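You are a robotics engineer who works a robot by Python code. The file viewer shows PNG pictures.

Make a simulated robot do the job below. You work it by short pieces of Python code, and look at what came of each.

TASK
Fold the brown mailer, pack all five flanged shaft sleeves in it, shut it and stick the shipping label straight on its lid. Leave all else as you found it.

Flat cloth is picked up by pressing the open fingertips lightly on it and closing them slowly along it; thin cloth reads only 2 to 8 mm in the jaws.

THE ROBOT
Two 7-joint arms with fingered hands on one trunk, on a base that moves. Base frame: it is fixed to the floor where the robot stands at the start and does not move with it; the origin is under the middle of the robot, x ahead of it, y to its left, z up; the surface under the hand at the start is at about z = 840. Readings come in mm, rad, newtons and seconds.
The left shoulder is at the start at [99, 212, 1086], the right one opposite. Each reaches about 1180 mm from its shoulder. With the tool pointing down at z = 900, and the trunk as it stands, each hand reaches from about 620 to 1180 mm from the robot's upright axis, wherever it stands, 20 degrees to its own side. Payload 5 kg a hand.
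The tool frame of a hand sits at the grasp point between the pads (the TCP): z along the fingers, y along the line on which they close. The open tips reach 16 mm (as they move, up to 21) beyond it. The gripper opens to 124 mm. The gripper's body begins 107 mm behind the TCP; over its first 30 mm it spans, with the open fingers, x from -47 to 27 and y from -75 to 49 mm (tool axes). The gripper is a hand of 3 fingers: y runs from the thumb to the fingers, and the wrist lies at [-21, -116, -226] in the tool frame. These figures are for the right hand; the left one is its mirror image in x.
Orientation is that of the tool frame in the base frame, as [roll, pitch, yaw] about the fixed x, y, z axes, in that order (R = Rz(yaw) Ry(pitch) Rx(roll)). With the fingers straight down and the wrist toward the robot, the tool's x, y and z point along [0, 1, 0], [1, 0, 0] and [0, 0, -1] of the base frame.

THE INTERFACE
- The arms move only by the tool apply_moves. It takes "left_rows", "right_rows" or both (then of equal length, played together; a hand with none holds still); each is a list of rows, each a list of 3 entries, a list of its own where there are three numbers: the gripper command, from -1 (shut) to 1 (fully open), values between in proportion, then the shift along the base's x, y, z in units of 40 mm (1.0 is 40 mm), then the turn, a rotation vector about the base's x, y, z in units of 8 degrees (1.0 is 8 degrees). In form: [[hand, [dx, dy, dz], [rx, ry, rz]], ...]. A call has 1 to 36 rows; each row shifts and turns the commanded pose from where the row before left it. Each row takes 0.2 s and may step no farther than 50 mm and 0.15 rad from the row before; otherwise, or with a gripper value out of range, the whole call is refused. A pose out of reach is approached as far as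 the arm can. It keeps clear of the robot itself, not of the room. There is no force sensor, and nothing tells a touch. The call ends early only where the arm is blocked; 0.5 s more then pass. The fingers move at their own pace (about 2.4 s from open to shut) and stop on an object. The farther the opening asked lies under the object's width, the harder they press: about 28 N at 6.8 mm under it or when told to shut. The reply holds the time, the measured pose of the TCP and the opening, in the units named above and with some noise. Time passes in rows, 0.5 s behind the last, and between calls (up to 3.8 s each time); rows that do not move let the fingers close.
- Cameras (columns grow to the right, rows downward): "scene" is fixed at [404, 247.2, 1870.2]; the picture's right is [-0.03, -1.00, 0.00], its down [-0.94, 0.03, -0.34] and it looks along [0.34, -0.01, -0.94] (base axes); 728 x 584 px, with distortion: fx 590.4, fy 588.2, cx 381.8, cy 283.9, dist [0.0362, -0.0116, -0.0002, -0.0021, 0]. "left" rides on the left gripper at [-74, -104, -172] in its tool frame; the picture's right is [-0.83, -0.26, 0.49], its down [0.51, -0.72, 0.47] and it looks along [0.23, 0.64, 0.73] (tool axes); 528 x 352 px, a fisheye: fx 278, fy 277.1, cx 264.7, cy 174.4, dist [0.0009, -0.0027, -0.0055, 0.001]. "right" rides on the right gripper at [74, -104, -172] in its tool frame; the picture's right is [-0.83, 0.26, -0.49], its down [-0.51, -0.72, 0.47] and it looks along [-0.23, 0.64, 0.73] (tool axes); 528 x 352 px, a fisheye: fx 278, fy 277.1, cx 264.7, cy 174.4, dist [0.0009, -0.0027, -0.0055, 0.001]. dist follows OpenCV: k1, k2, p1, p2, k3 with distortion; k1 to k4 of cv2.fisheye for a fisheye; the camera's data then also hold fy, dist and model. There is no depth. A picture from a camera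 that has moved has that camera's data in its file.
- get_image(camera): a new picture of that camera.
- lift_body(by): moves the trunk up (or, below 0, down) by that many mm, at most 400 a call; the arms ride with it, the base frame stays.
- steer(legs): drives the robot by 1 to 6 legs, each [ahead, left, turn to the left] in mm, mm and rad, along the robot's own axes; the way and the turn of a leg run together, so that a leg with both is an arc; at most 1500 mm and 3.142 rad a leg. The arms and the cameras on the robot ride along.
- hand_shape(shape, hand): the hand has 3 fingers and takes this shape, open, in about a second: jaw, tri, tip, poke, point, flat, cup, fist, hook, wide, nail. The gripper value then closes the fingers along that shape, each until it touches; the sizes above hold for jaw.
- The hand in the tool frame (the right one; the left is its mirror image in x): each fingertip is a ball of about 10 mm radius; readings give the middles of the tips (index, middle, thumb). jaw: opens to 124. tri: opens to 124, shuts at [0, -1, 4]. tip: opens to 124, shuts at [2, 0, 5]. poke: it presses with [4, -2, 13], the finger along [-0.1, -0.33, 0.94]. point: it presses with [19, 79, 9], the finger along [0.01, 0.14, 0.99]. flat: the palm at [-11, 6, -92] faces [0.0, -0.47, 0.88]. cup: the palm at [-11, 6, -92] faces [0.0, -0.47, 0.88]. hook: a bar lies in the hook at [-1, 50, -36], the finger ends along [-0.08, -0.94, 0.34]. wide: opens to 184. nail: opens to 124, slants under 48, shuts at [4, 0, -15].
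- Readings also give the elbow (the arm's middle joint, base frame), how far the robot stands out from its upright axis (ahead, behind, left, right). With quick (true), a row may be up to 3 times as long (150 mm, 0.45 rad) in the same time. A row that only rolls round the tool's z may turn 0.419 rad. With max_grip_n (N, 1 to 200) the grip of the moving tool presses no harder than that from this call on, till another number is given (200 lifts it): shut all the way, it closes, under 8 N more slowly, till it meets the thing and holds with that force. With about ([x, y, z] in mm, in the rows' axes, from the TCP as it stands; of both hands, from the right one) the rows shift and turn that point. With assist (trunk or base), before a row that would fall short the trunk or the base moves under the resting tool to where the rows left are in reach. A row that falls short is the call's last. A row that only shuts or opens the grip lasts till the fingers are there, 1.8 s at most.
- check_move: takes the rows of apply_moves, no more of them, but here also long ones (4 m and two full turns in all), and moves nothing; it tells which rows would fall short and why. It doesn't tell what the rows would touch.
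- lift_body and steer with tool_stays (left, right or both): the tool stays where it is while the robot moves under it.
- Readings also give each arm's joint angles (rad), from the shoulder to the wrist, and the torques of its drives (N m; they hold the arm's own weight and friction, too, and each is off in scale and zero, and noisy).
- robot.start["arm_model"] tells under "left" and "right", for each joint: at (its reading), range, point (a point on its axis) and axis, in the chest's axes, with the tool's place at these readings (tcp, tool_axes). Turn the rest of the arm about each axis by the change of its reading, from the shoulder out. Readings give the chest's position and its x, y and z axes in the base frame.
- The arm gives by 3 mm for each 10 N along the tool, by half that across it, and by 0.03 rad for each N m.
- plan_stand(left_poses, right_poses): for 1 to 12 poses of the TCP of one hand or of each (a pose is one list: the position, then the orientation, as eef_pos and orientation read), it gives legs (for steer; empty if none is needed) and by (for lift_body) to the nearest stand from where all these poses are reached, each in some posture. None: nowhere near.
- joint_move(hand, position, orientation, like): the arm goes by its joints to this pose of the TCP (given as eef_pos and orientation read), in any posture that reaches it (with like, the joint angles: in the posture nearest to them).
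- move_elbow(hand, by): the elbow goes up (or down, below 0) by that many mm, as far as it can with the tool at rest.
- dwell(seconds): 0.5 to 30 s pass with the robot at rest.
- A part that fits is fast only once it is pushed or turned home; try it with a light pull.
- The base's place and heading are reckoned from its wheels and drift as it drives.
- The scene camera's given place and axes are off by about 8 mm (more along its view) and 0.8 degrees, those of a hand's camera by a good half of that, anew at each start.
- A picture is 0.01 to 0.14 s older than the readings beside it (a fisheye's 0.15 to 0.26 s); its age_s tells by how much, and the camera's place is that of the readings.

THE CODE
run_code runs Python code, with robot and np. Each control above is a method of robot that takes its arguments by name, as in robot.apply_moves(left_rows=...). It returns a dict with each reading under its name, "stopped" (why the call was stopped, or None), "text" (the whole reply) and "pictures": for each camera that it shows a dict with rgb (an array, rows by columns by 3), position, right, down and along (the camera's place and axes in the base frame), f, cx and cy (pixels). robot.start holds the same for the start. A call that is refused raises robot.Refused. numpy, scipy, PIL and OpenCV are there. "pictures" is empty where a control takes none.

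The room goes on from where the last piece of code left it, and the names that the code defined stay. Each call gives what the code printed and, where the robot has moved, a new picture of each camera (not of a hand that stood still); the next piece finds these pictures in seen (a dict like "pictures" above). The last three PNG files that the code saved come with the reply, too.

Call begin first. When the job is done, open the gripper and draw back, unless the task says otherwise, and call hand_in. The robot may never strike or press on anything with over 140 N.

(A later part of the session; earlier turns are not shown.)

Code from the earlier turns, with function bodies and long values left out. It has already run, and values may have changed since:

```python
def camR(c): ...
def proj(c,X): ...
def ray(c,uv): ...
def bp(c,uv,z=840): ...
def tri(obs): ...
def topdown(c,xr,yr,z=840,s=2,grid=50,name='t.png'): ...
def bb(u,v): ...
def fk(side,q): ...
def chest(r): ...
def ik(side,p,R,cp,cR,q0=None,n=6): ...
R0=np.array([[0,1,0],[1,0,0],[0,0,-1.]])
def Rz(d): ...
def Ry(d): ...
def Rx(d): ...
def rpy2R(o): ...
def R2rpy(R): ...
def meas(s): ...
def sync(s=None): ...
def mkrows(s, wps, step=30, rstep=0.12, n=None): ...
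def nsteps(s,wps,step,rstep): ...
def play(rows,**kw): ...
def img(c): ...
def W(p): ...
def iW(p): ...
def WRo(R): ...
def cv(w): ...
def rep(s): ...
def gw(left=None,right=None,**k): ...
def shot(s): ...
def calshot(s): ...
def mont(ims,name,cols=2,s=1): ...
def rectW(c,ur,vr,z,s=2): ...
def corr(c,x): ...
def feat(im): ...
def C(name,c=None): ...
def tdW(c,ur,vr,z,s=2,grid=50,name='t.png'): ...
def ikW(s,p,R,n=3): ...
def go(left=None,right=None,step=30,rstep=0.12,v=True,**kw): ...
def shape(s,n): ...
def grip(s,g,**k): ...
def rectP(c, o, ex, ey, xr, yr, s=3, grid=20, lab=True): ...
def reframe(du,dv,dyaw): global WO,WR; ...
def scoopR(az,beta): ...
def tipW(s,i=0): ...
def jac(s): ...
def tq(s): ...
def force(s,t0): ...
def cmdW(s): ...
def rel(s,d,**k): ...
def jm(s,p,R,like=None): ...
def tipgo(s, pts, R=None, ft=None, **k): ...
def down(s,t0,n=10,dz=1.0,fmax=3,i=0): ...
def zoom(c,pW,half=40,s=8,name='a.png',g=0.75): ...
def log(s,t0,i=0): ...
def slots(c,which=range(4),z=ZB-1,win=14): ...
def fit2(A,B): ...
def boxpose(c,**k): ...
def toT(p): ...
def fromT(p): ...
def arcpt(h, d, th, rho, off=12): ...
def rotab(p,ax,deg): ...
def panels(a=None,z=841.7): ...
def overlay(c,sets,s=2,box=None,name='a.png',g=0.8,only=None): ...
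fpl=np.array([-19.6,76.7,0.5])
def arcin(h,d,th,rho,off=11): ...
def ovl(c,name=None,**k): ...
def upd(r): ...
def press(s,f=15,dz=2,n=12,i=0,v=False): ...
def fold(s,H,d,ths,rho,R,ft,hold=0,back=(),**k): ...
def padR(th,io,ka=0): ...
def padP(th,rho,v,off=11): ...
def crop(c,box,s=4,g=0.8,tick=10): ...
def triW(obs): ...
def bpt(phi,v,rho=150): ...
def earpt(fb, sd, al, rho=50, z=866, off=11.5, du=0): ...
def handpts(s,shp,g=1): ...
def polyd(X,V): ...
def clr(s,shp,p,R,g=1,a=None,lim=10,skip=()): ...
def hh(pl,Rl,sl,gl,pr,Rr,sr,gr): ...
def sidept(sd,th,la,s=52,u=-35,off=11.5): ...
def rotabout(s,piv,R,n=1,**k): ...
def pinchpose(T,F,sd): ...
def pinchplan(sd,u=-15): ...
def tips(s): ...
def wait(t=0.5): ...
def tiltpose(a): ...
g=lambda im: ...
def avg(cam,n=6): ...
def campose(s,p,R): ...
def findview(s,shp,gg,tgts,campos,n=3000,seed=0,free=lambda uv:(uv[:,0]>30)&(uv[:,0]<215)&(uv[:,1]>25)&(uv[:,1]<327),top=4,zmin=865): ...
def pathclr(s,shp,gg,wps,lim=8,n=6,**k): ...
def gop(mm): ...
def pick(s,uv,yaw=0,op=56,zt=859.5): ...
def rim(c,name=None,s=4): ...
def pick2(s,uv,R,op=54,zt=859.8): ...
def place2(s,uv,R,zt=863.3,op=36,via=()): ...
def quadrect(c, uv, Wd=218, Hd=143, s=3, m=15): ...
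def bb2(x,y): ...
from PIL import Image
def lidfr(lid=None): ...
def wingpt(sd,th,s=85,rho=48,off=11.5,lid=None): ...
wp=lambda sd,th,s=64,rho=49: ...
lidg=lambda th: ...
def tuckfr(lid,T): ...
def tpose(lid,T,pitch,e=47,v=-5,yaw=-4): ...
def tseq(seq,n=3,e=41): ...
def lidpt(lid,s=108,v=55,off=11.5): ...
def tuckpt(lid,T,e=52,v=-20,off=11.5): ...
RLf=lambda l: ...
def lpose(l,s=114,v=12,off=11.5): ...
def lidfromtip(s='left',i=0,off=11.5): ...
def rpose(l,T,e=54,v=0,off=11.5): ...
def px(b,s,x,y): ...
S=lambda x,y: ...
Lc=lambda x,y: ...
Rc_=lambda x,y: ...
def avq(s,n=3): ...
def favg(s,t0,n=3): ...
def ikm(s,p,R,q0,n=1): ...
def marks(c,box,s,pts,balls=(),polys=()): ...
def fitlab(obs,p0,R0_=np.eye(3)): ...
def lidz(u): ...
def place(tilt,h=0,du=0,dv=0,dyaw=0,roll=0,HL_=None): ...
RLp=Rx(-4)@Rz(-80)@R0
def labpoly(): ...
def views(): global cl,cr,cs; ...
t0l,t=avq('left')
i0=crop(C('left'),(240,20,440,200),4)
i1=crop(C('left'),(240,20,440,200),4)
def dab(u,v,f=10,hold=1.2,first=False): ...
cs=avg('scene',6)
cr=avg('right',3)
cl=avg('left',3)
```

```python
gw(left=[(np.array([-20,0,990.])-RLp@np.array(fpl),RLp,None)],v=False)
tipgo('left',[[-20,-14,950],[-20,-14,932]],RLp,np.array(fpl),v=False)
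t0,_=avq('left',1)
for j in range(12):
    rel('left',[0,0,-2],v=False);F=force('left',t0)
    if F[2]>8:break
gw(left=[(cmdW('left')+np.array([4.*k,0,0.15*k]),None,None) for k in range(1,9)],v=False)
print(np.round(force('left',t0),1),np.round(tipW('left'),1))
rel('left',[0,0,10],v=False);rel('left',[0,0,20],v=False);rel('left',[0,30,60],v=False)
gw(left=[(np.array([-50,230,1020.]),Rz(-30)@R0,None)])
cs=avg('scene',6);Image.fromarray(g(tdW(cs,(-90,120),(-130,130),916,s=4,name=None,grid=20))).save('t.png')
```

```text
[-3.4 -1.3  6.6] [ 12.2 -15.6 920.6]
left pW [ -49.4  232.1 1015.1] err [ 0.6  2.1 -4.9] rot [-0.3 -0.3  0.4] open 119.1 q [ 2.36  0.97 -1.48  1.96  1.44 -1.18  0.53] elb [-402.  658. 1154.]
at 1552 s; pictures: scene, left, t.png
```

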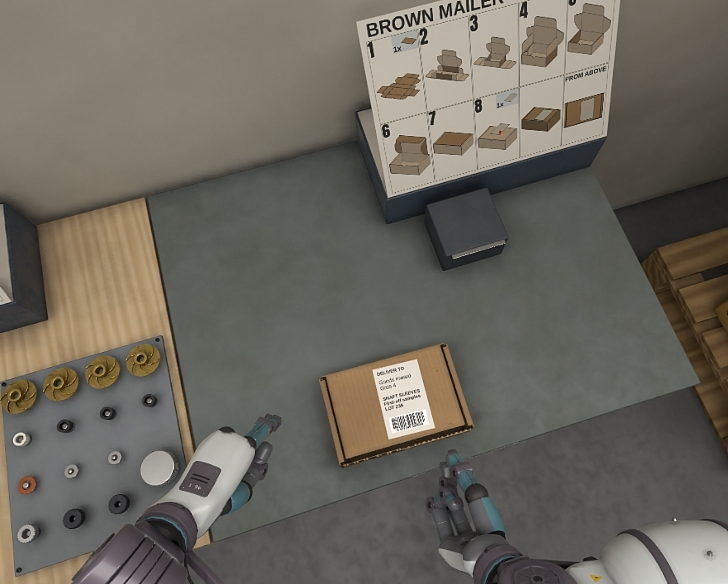

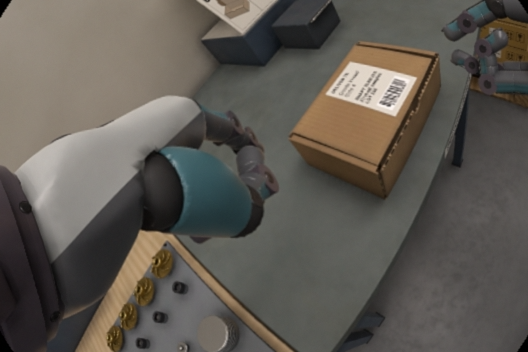

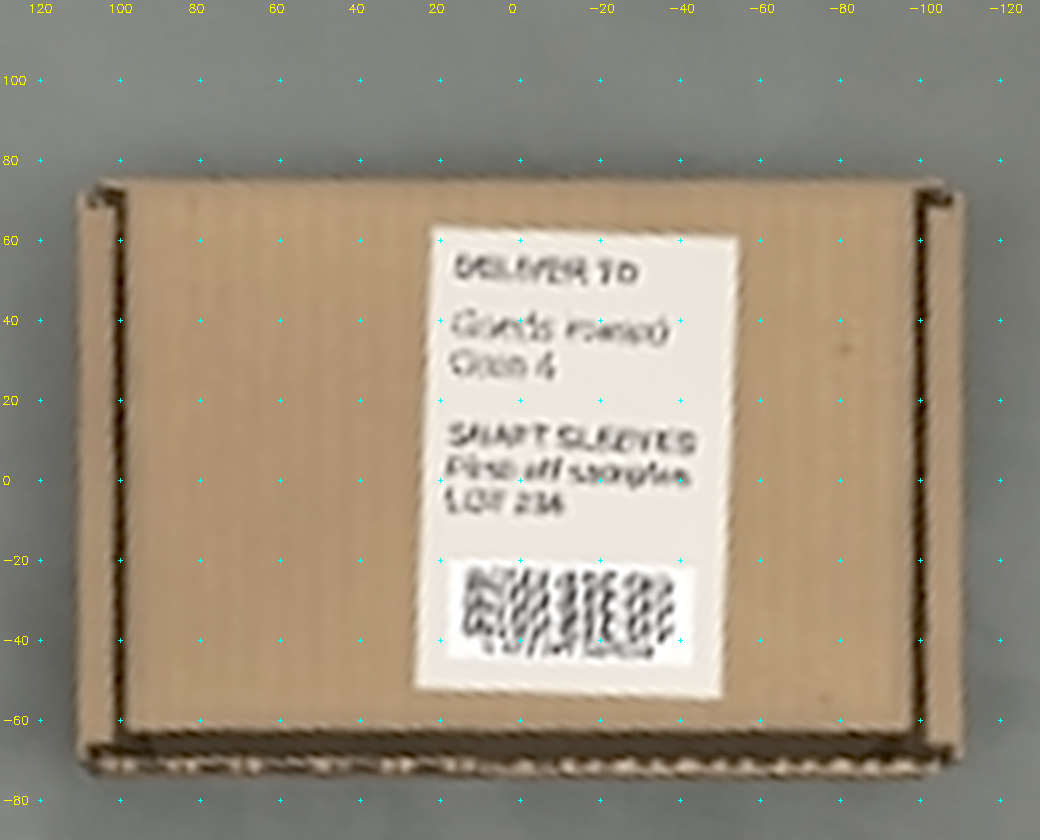

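```python
gw(left=[(np.array([5,0,990.])-RLp@np.array(fpl),RLp,None)],v=False)
tipgo('left',[[5,-14,950],[5,-14,932]],RLp,np.array(fpl),v=False)
t0,_=avq('left',1)
for j in range(12):
    rel('left',[0,0,-2],v=False);F=force('left',t0)
    if F[2]>8:break
gw(left=[(cmdW('left')+np.array([-3.*k,0,-0.1*k]),None,None) for k in range(1,9)],v=False)
wait(5)
print(np.round(force('left',t0),1),np.round(tipW('left'),1))
rel('left',[0,0,10],v=False);rel('left',[0,0,20],v=False);rel('left',[0,30,60],v=False)
gw(left=[(np.array([-50,230,1020.]),Rz(-30)@R0,None)])
cs=avg('scene',6);Image.fromarray(g(tdW(cs,(-90,120),(-130,130),916,s=4,name=None,grid=20))).save('t.png')
cr=avg('right',3);cl=avg('left',3)
Image.fromarray(crop(cr,(130,130,330,310),6)).save('b.png');Image.fromarray(crop(cl,(270,20,470,220),6)).save('c.png')
```

```text
[ 3.8 -2.  11. ] [-15.8 -16.8 919.6]
left pW [ -47.7  228.9 1015.8] err [ 2.3 -1.1 -4.2] rot [-0.2 -0.   0.2] open 0.3 q [ 2.38  0.96 -1.47  1.95  1.45 -1.19  0.52] elb [-396.  656. 1148.]
at 1574 s; pictures: scene, left, t.png, b.png, c.png
```

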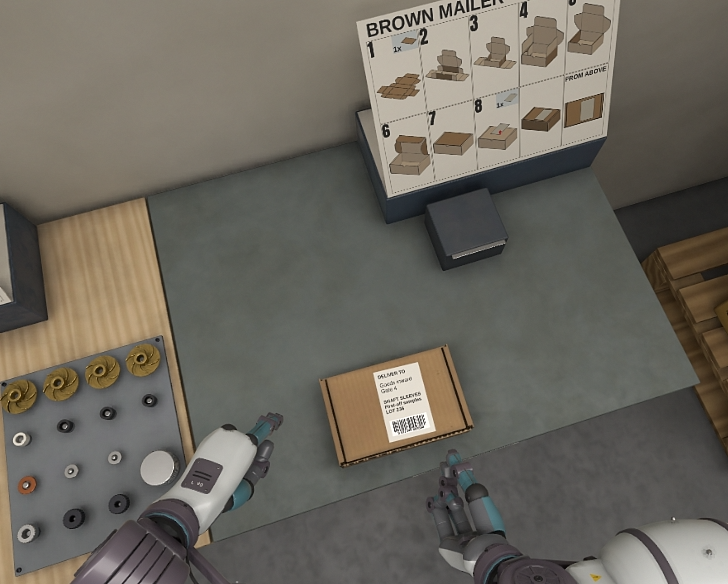

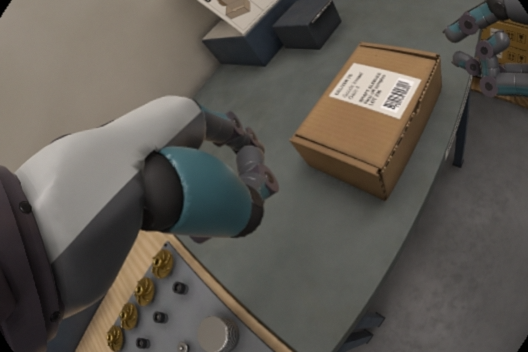

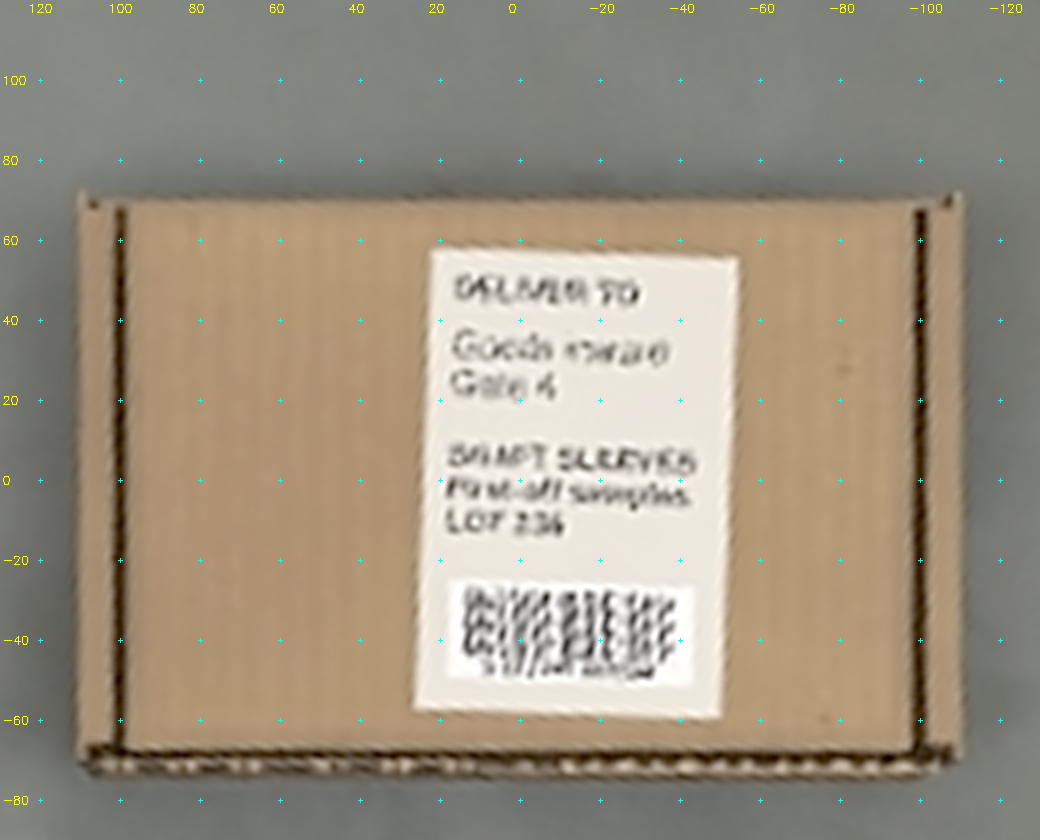

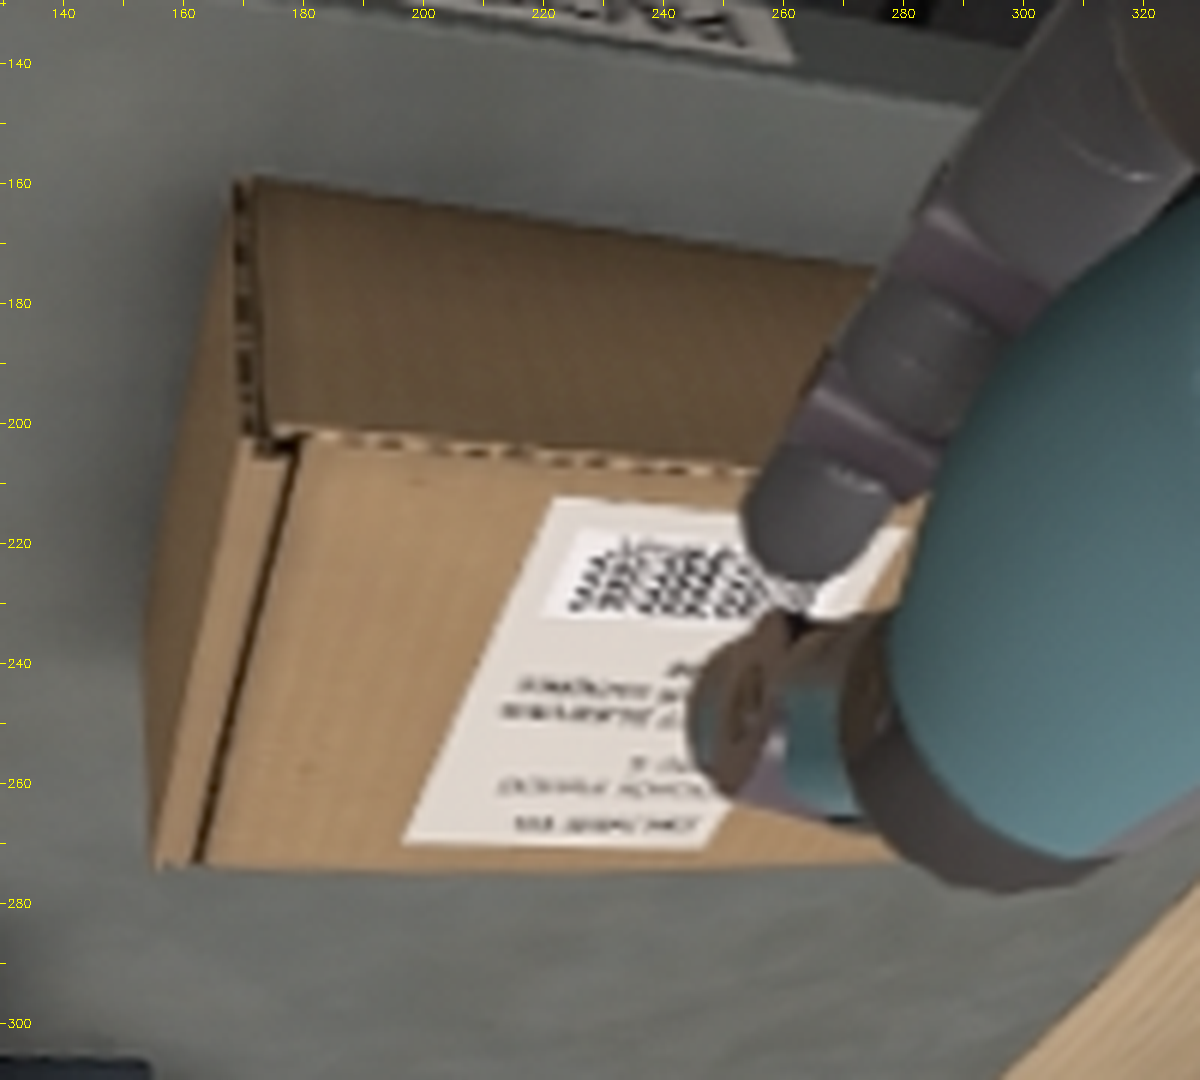

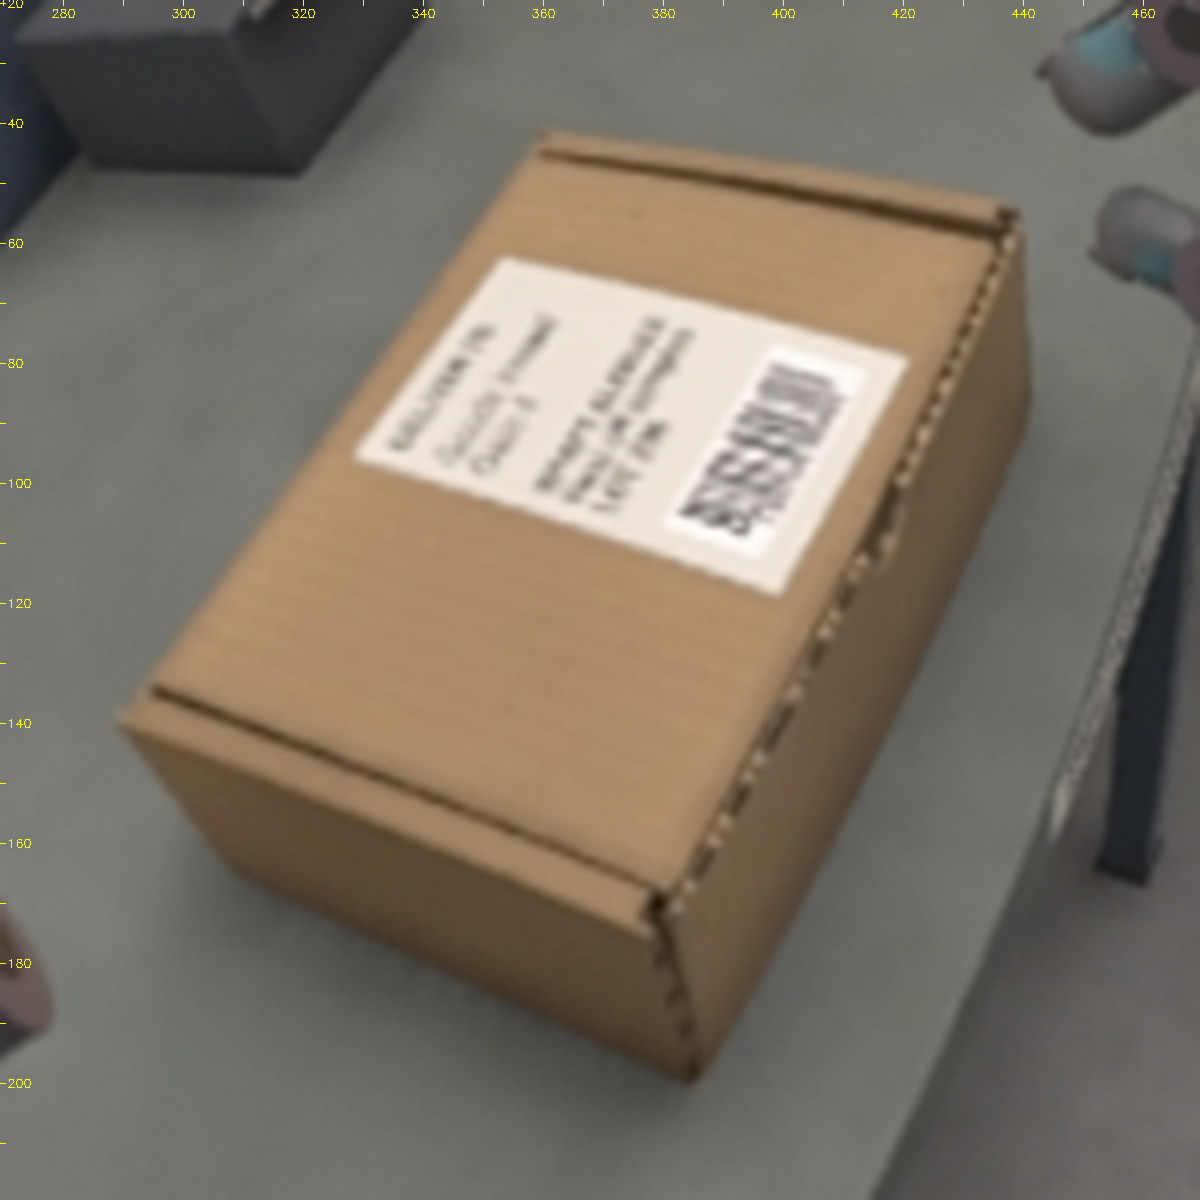

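```python
gw(right=[(np.array([-110,-120,1060.]),None,None),(np.array([-20,-300,1090.]),scoopR(13,20),None)],left=[(np.array([-60,240,1080.]),None,None)]*2)
wy=[]
for t in np.linspace(1,0,7)[1:]:
    wy.append((np.array([-20,-300,1090.]),Rz(13)@Ry(-20-50*t)@R0@Rz(-180*t),None))
gw(right=wy)
shape('right','jaw');shape('left','jaw')
gw(right=[(np.array([-80,-330,1100.]),Rz(20)@R0,1.0)],left=[(np.array([-90,260,1100.]),Rz(-20)@R0,1.0)])
a0=avg('scene',4);wait(30);wait(30);a1=avg('scene',4)
d=np.abs(a0['rgb'].astype(float)-a1['rgb'])[335:475,310:480].mean(2);print('max change on box',d.max(),d.mean())
st=robot.start['pictures']['scene']['rgb']
Image.fromarray(np.hstack([st,a1['rgb']])).save('a.png')
Image.fromarray(g(tdW(a1,(-90,90),(-130,130),916,s=4,name=None,grid=20))).save('t.png')
```

```text
left pW [ -59.1  240.1 1075.6] err [ 0.9  0.1 -4.4] rot [ 0.1 -0.2  0.1] open 0.3 q [ 2.42  0.97 -1.42  1.93  1.52 -1.26  0.49] elb [-406.  657. 1178.]
right pW [ -19.8 -302.7 1089.2] err [ 0.2 -2.7 -0.8] rot [0.1 0.1 0.3] open 8.0 q [ 2.3   1.24 -1.32  1.98  1.47 -1.38 -2.63] elb [-518. -581. 1134.]
right pW [ -20.2 -300.6 1090.4] err [-0.2 -0.6  0.4] rot [ 0.  -0.1  0.1] open 8.0 q [ 2.31  1.32 -1.37  1.96  1.28 -0.95  0.52] elb [-551. -595. 1130.]
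left pW [ -90.  259. 1094.] err [-0. -1. -6.] rot [-0.2 -0.   0.2] open 118.9 q [ 2.46  1.02 -1.4   2.02  1.47 -1.37  0.7 ] elb [-424.  668. 1183.]
right pW [ -81.  -330.7 1101.3] err [-1.  -0.7  1.3] rot [-0.1 -0.4 -0.1] open 114.3 q [ 2.37  1.27 -1.3   1.83  1.59 -1.35  0.24] elb [-534. -588. 1142.]
max change on box 9.333333333333334 0.6358823529411765
at 1646 s; pictures: scene, right, left, a.png, t.png
```

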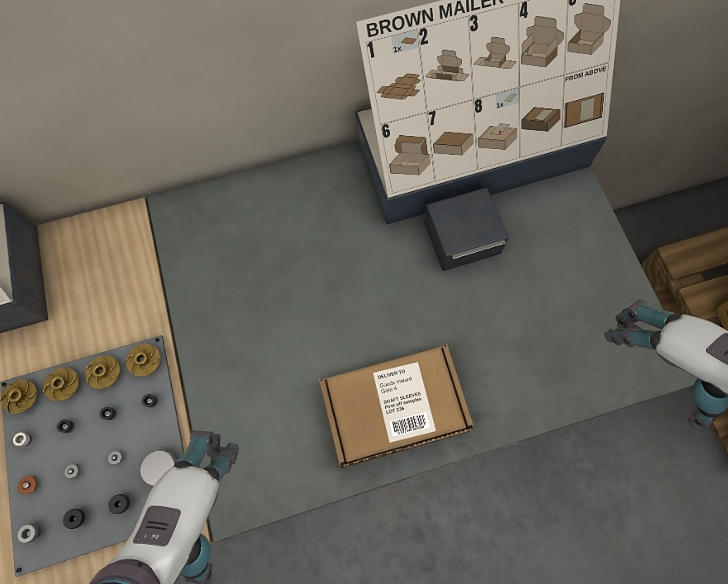

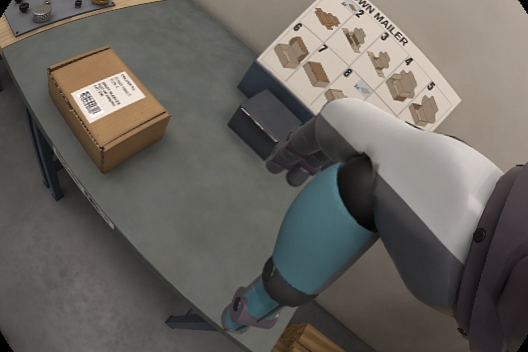

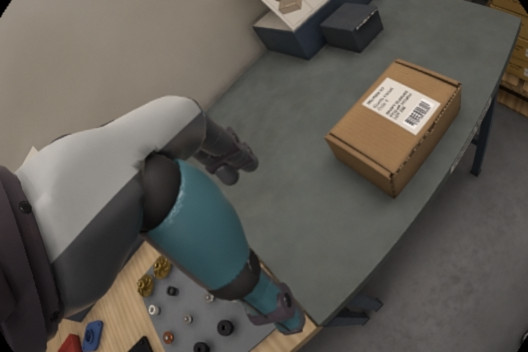

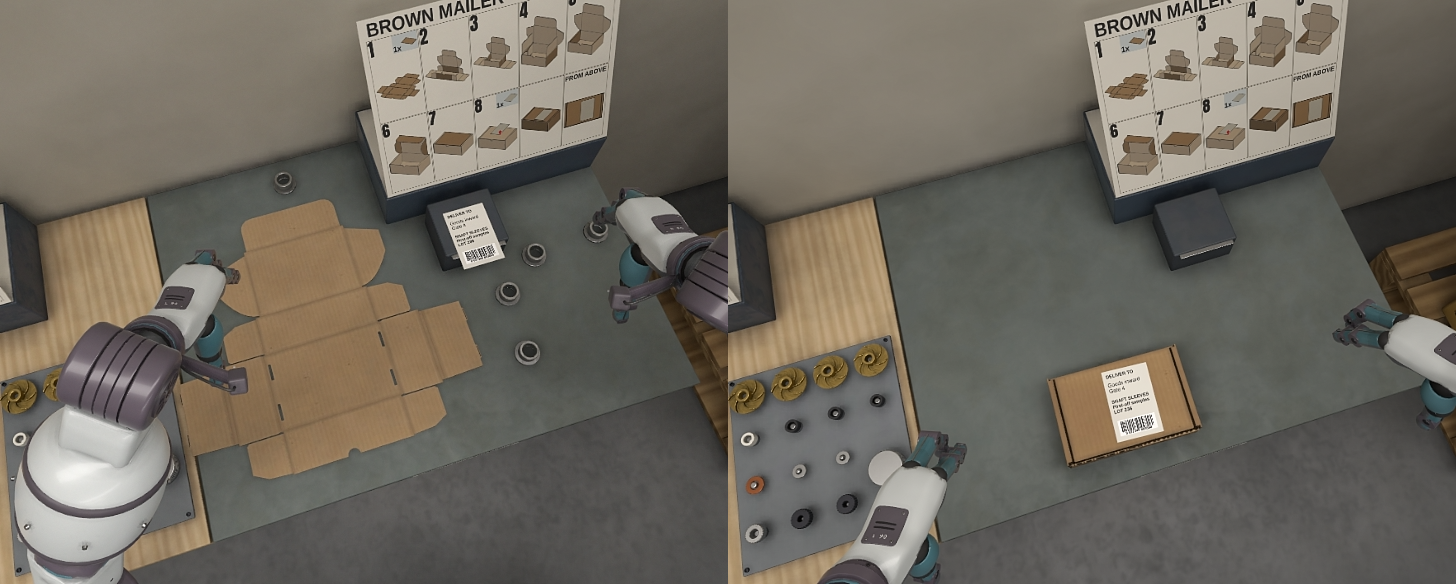

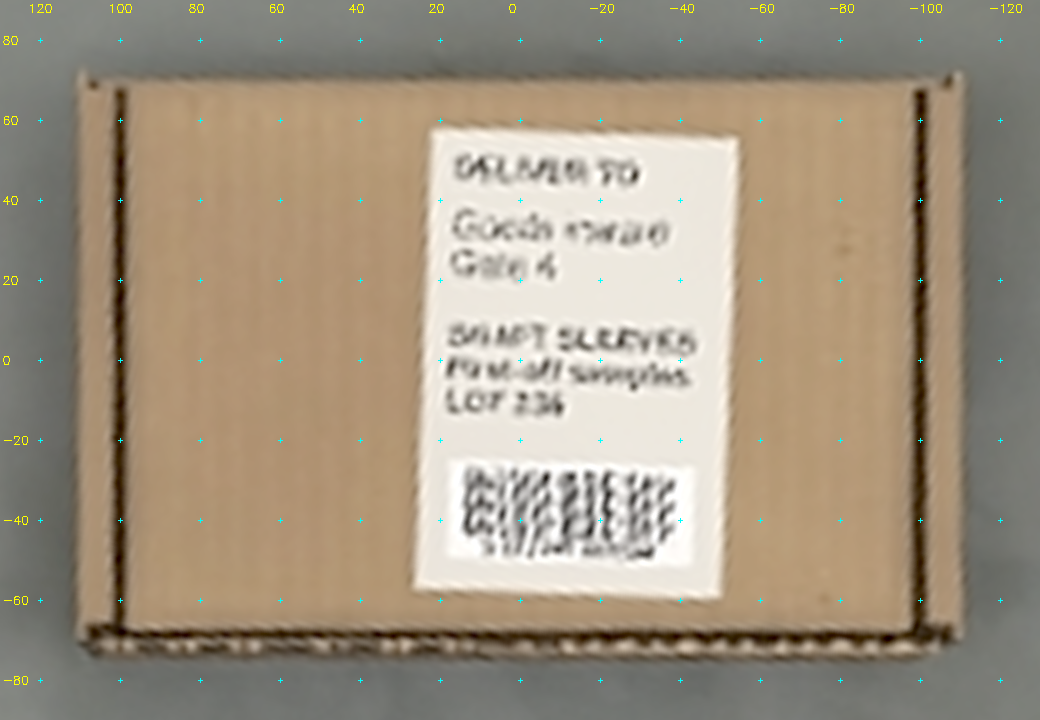

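Request:
hand_in()

```text
Handed in.
```

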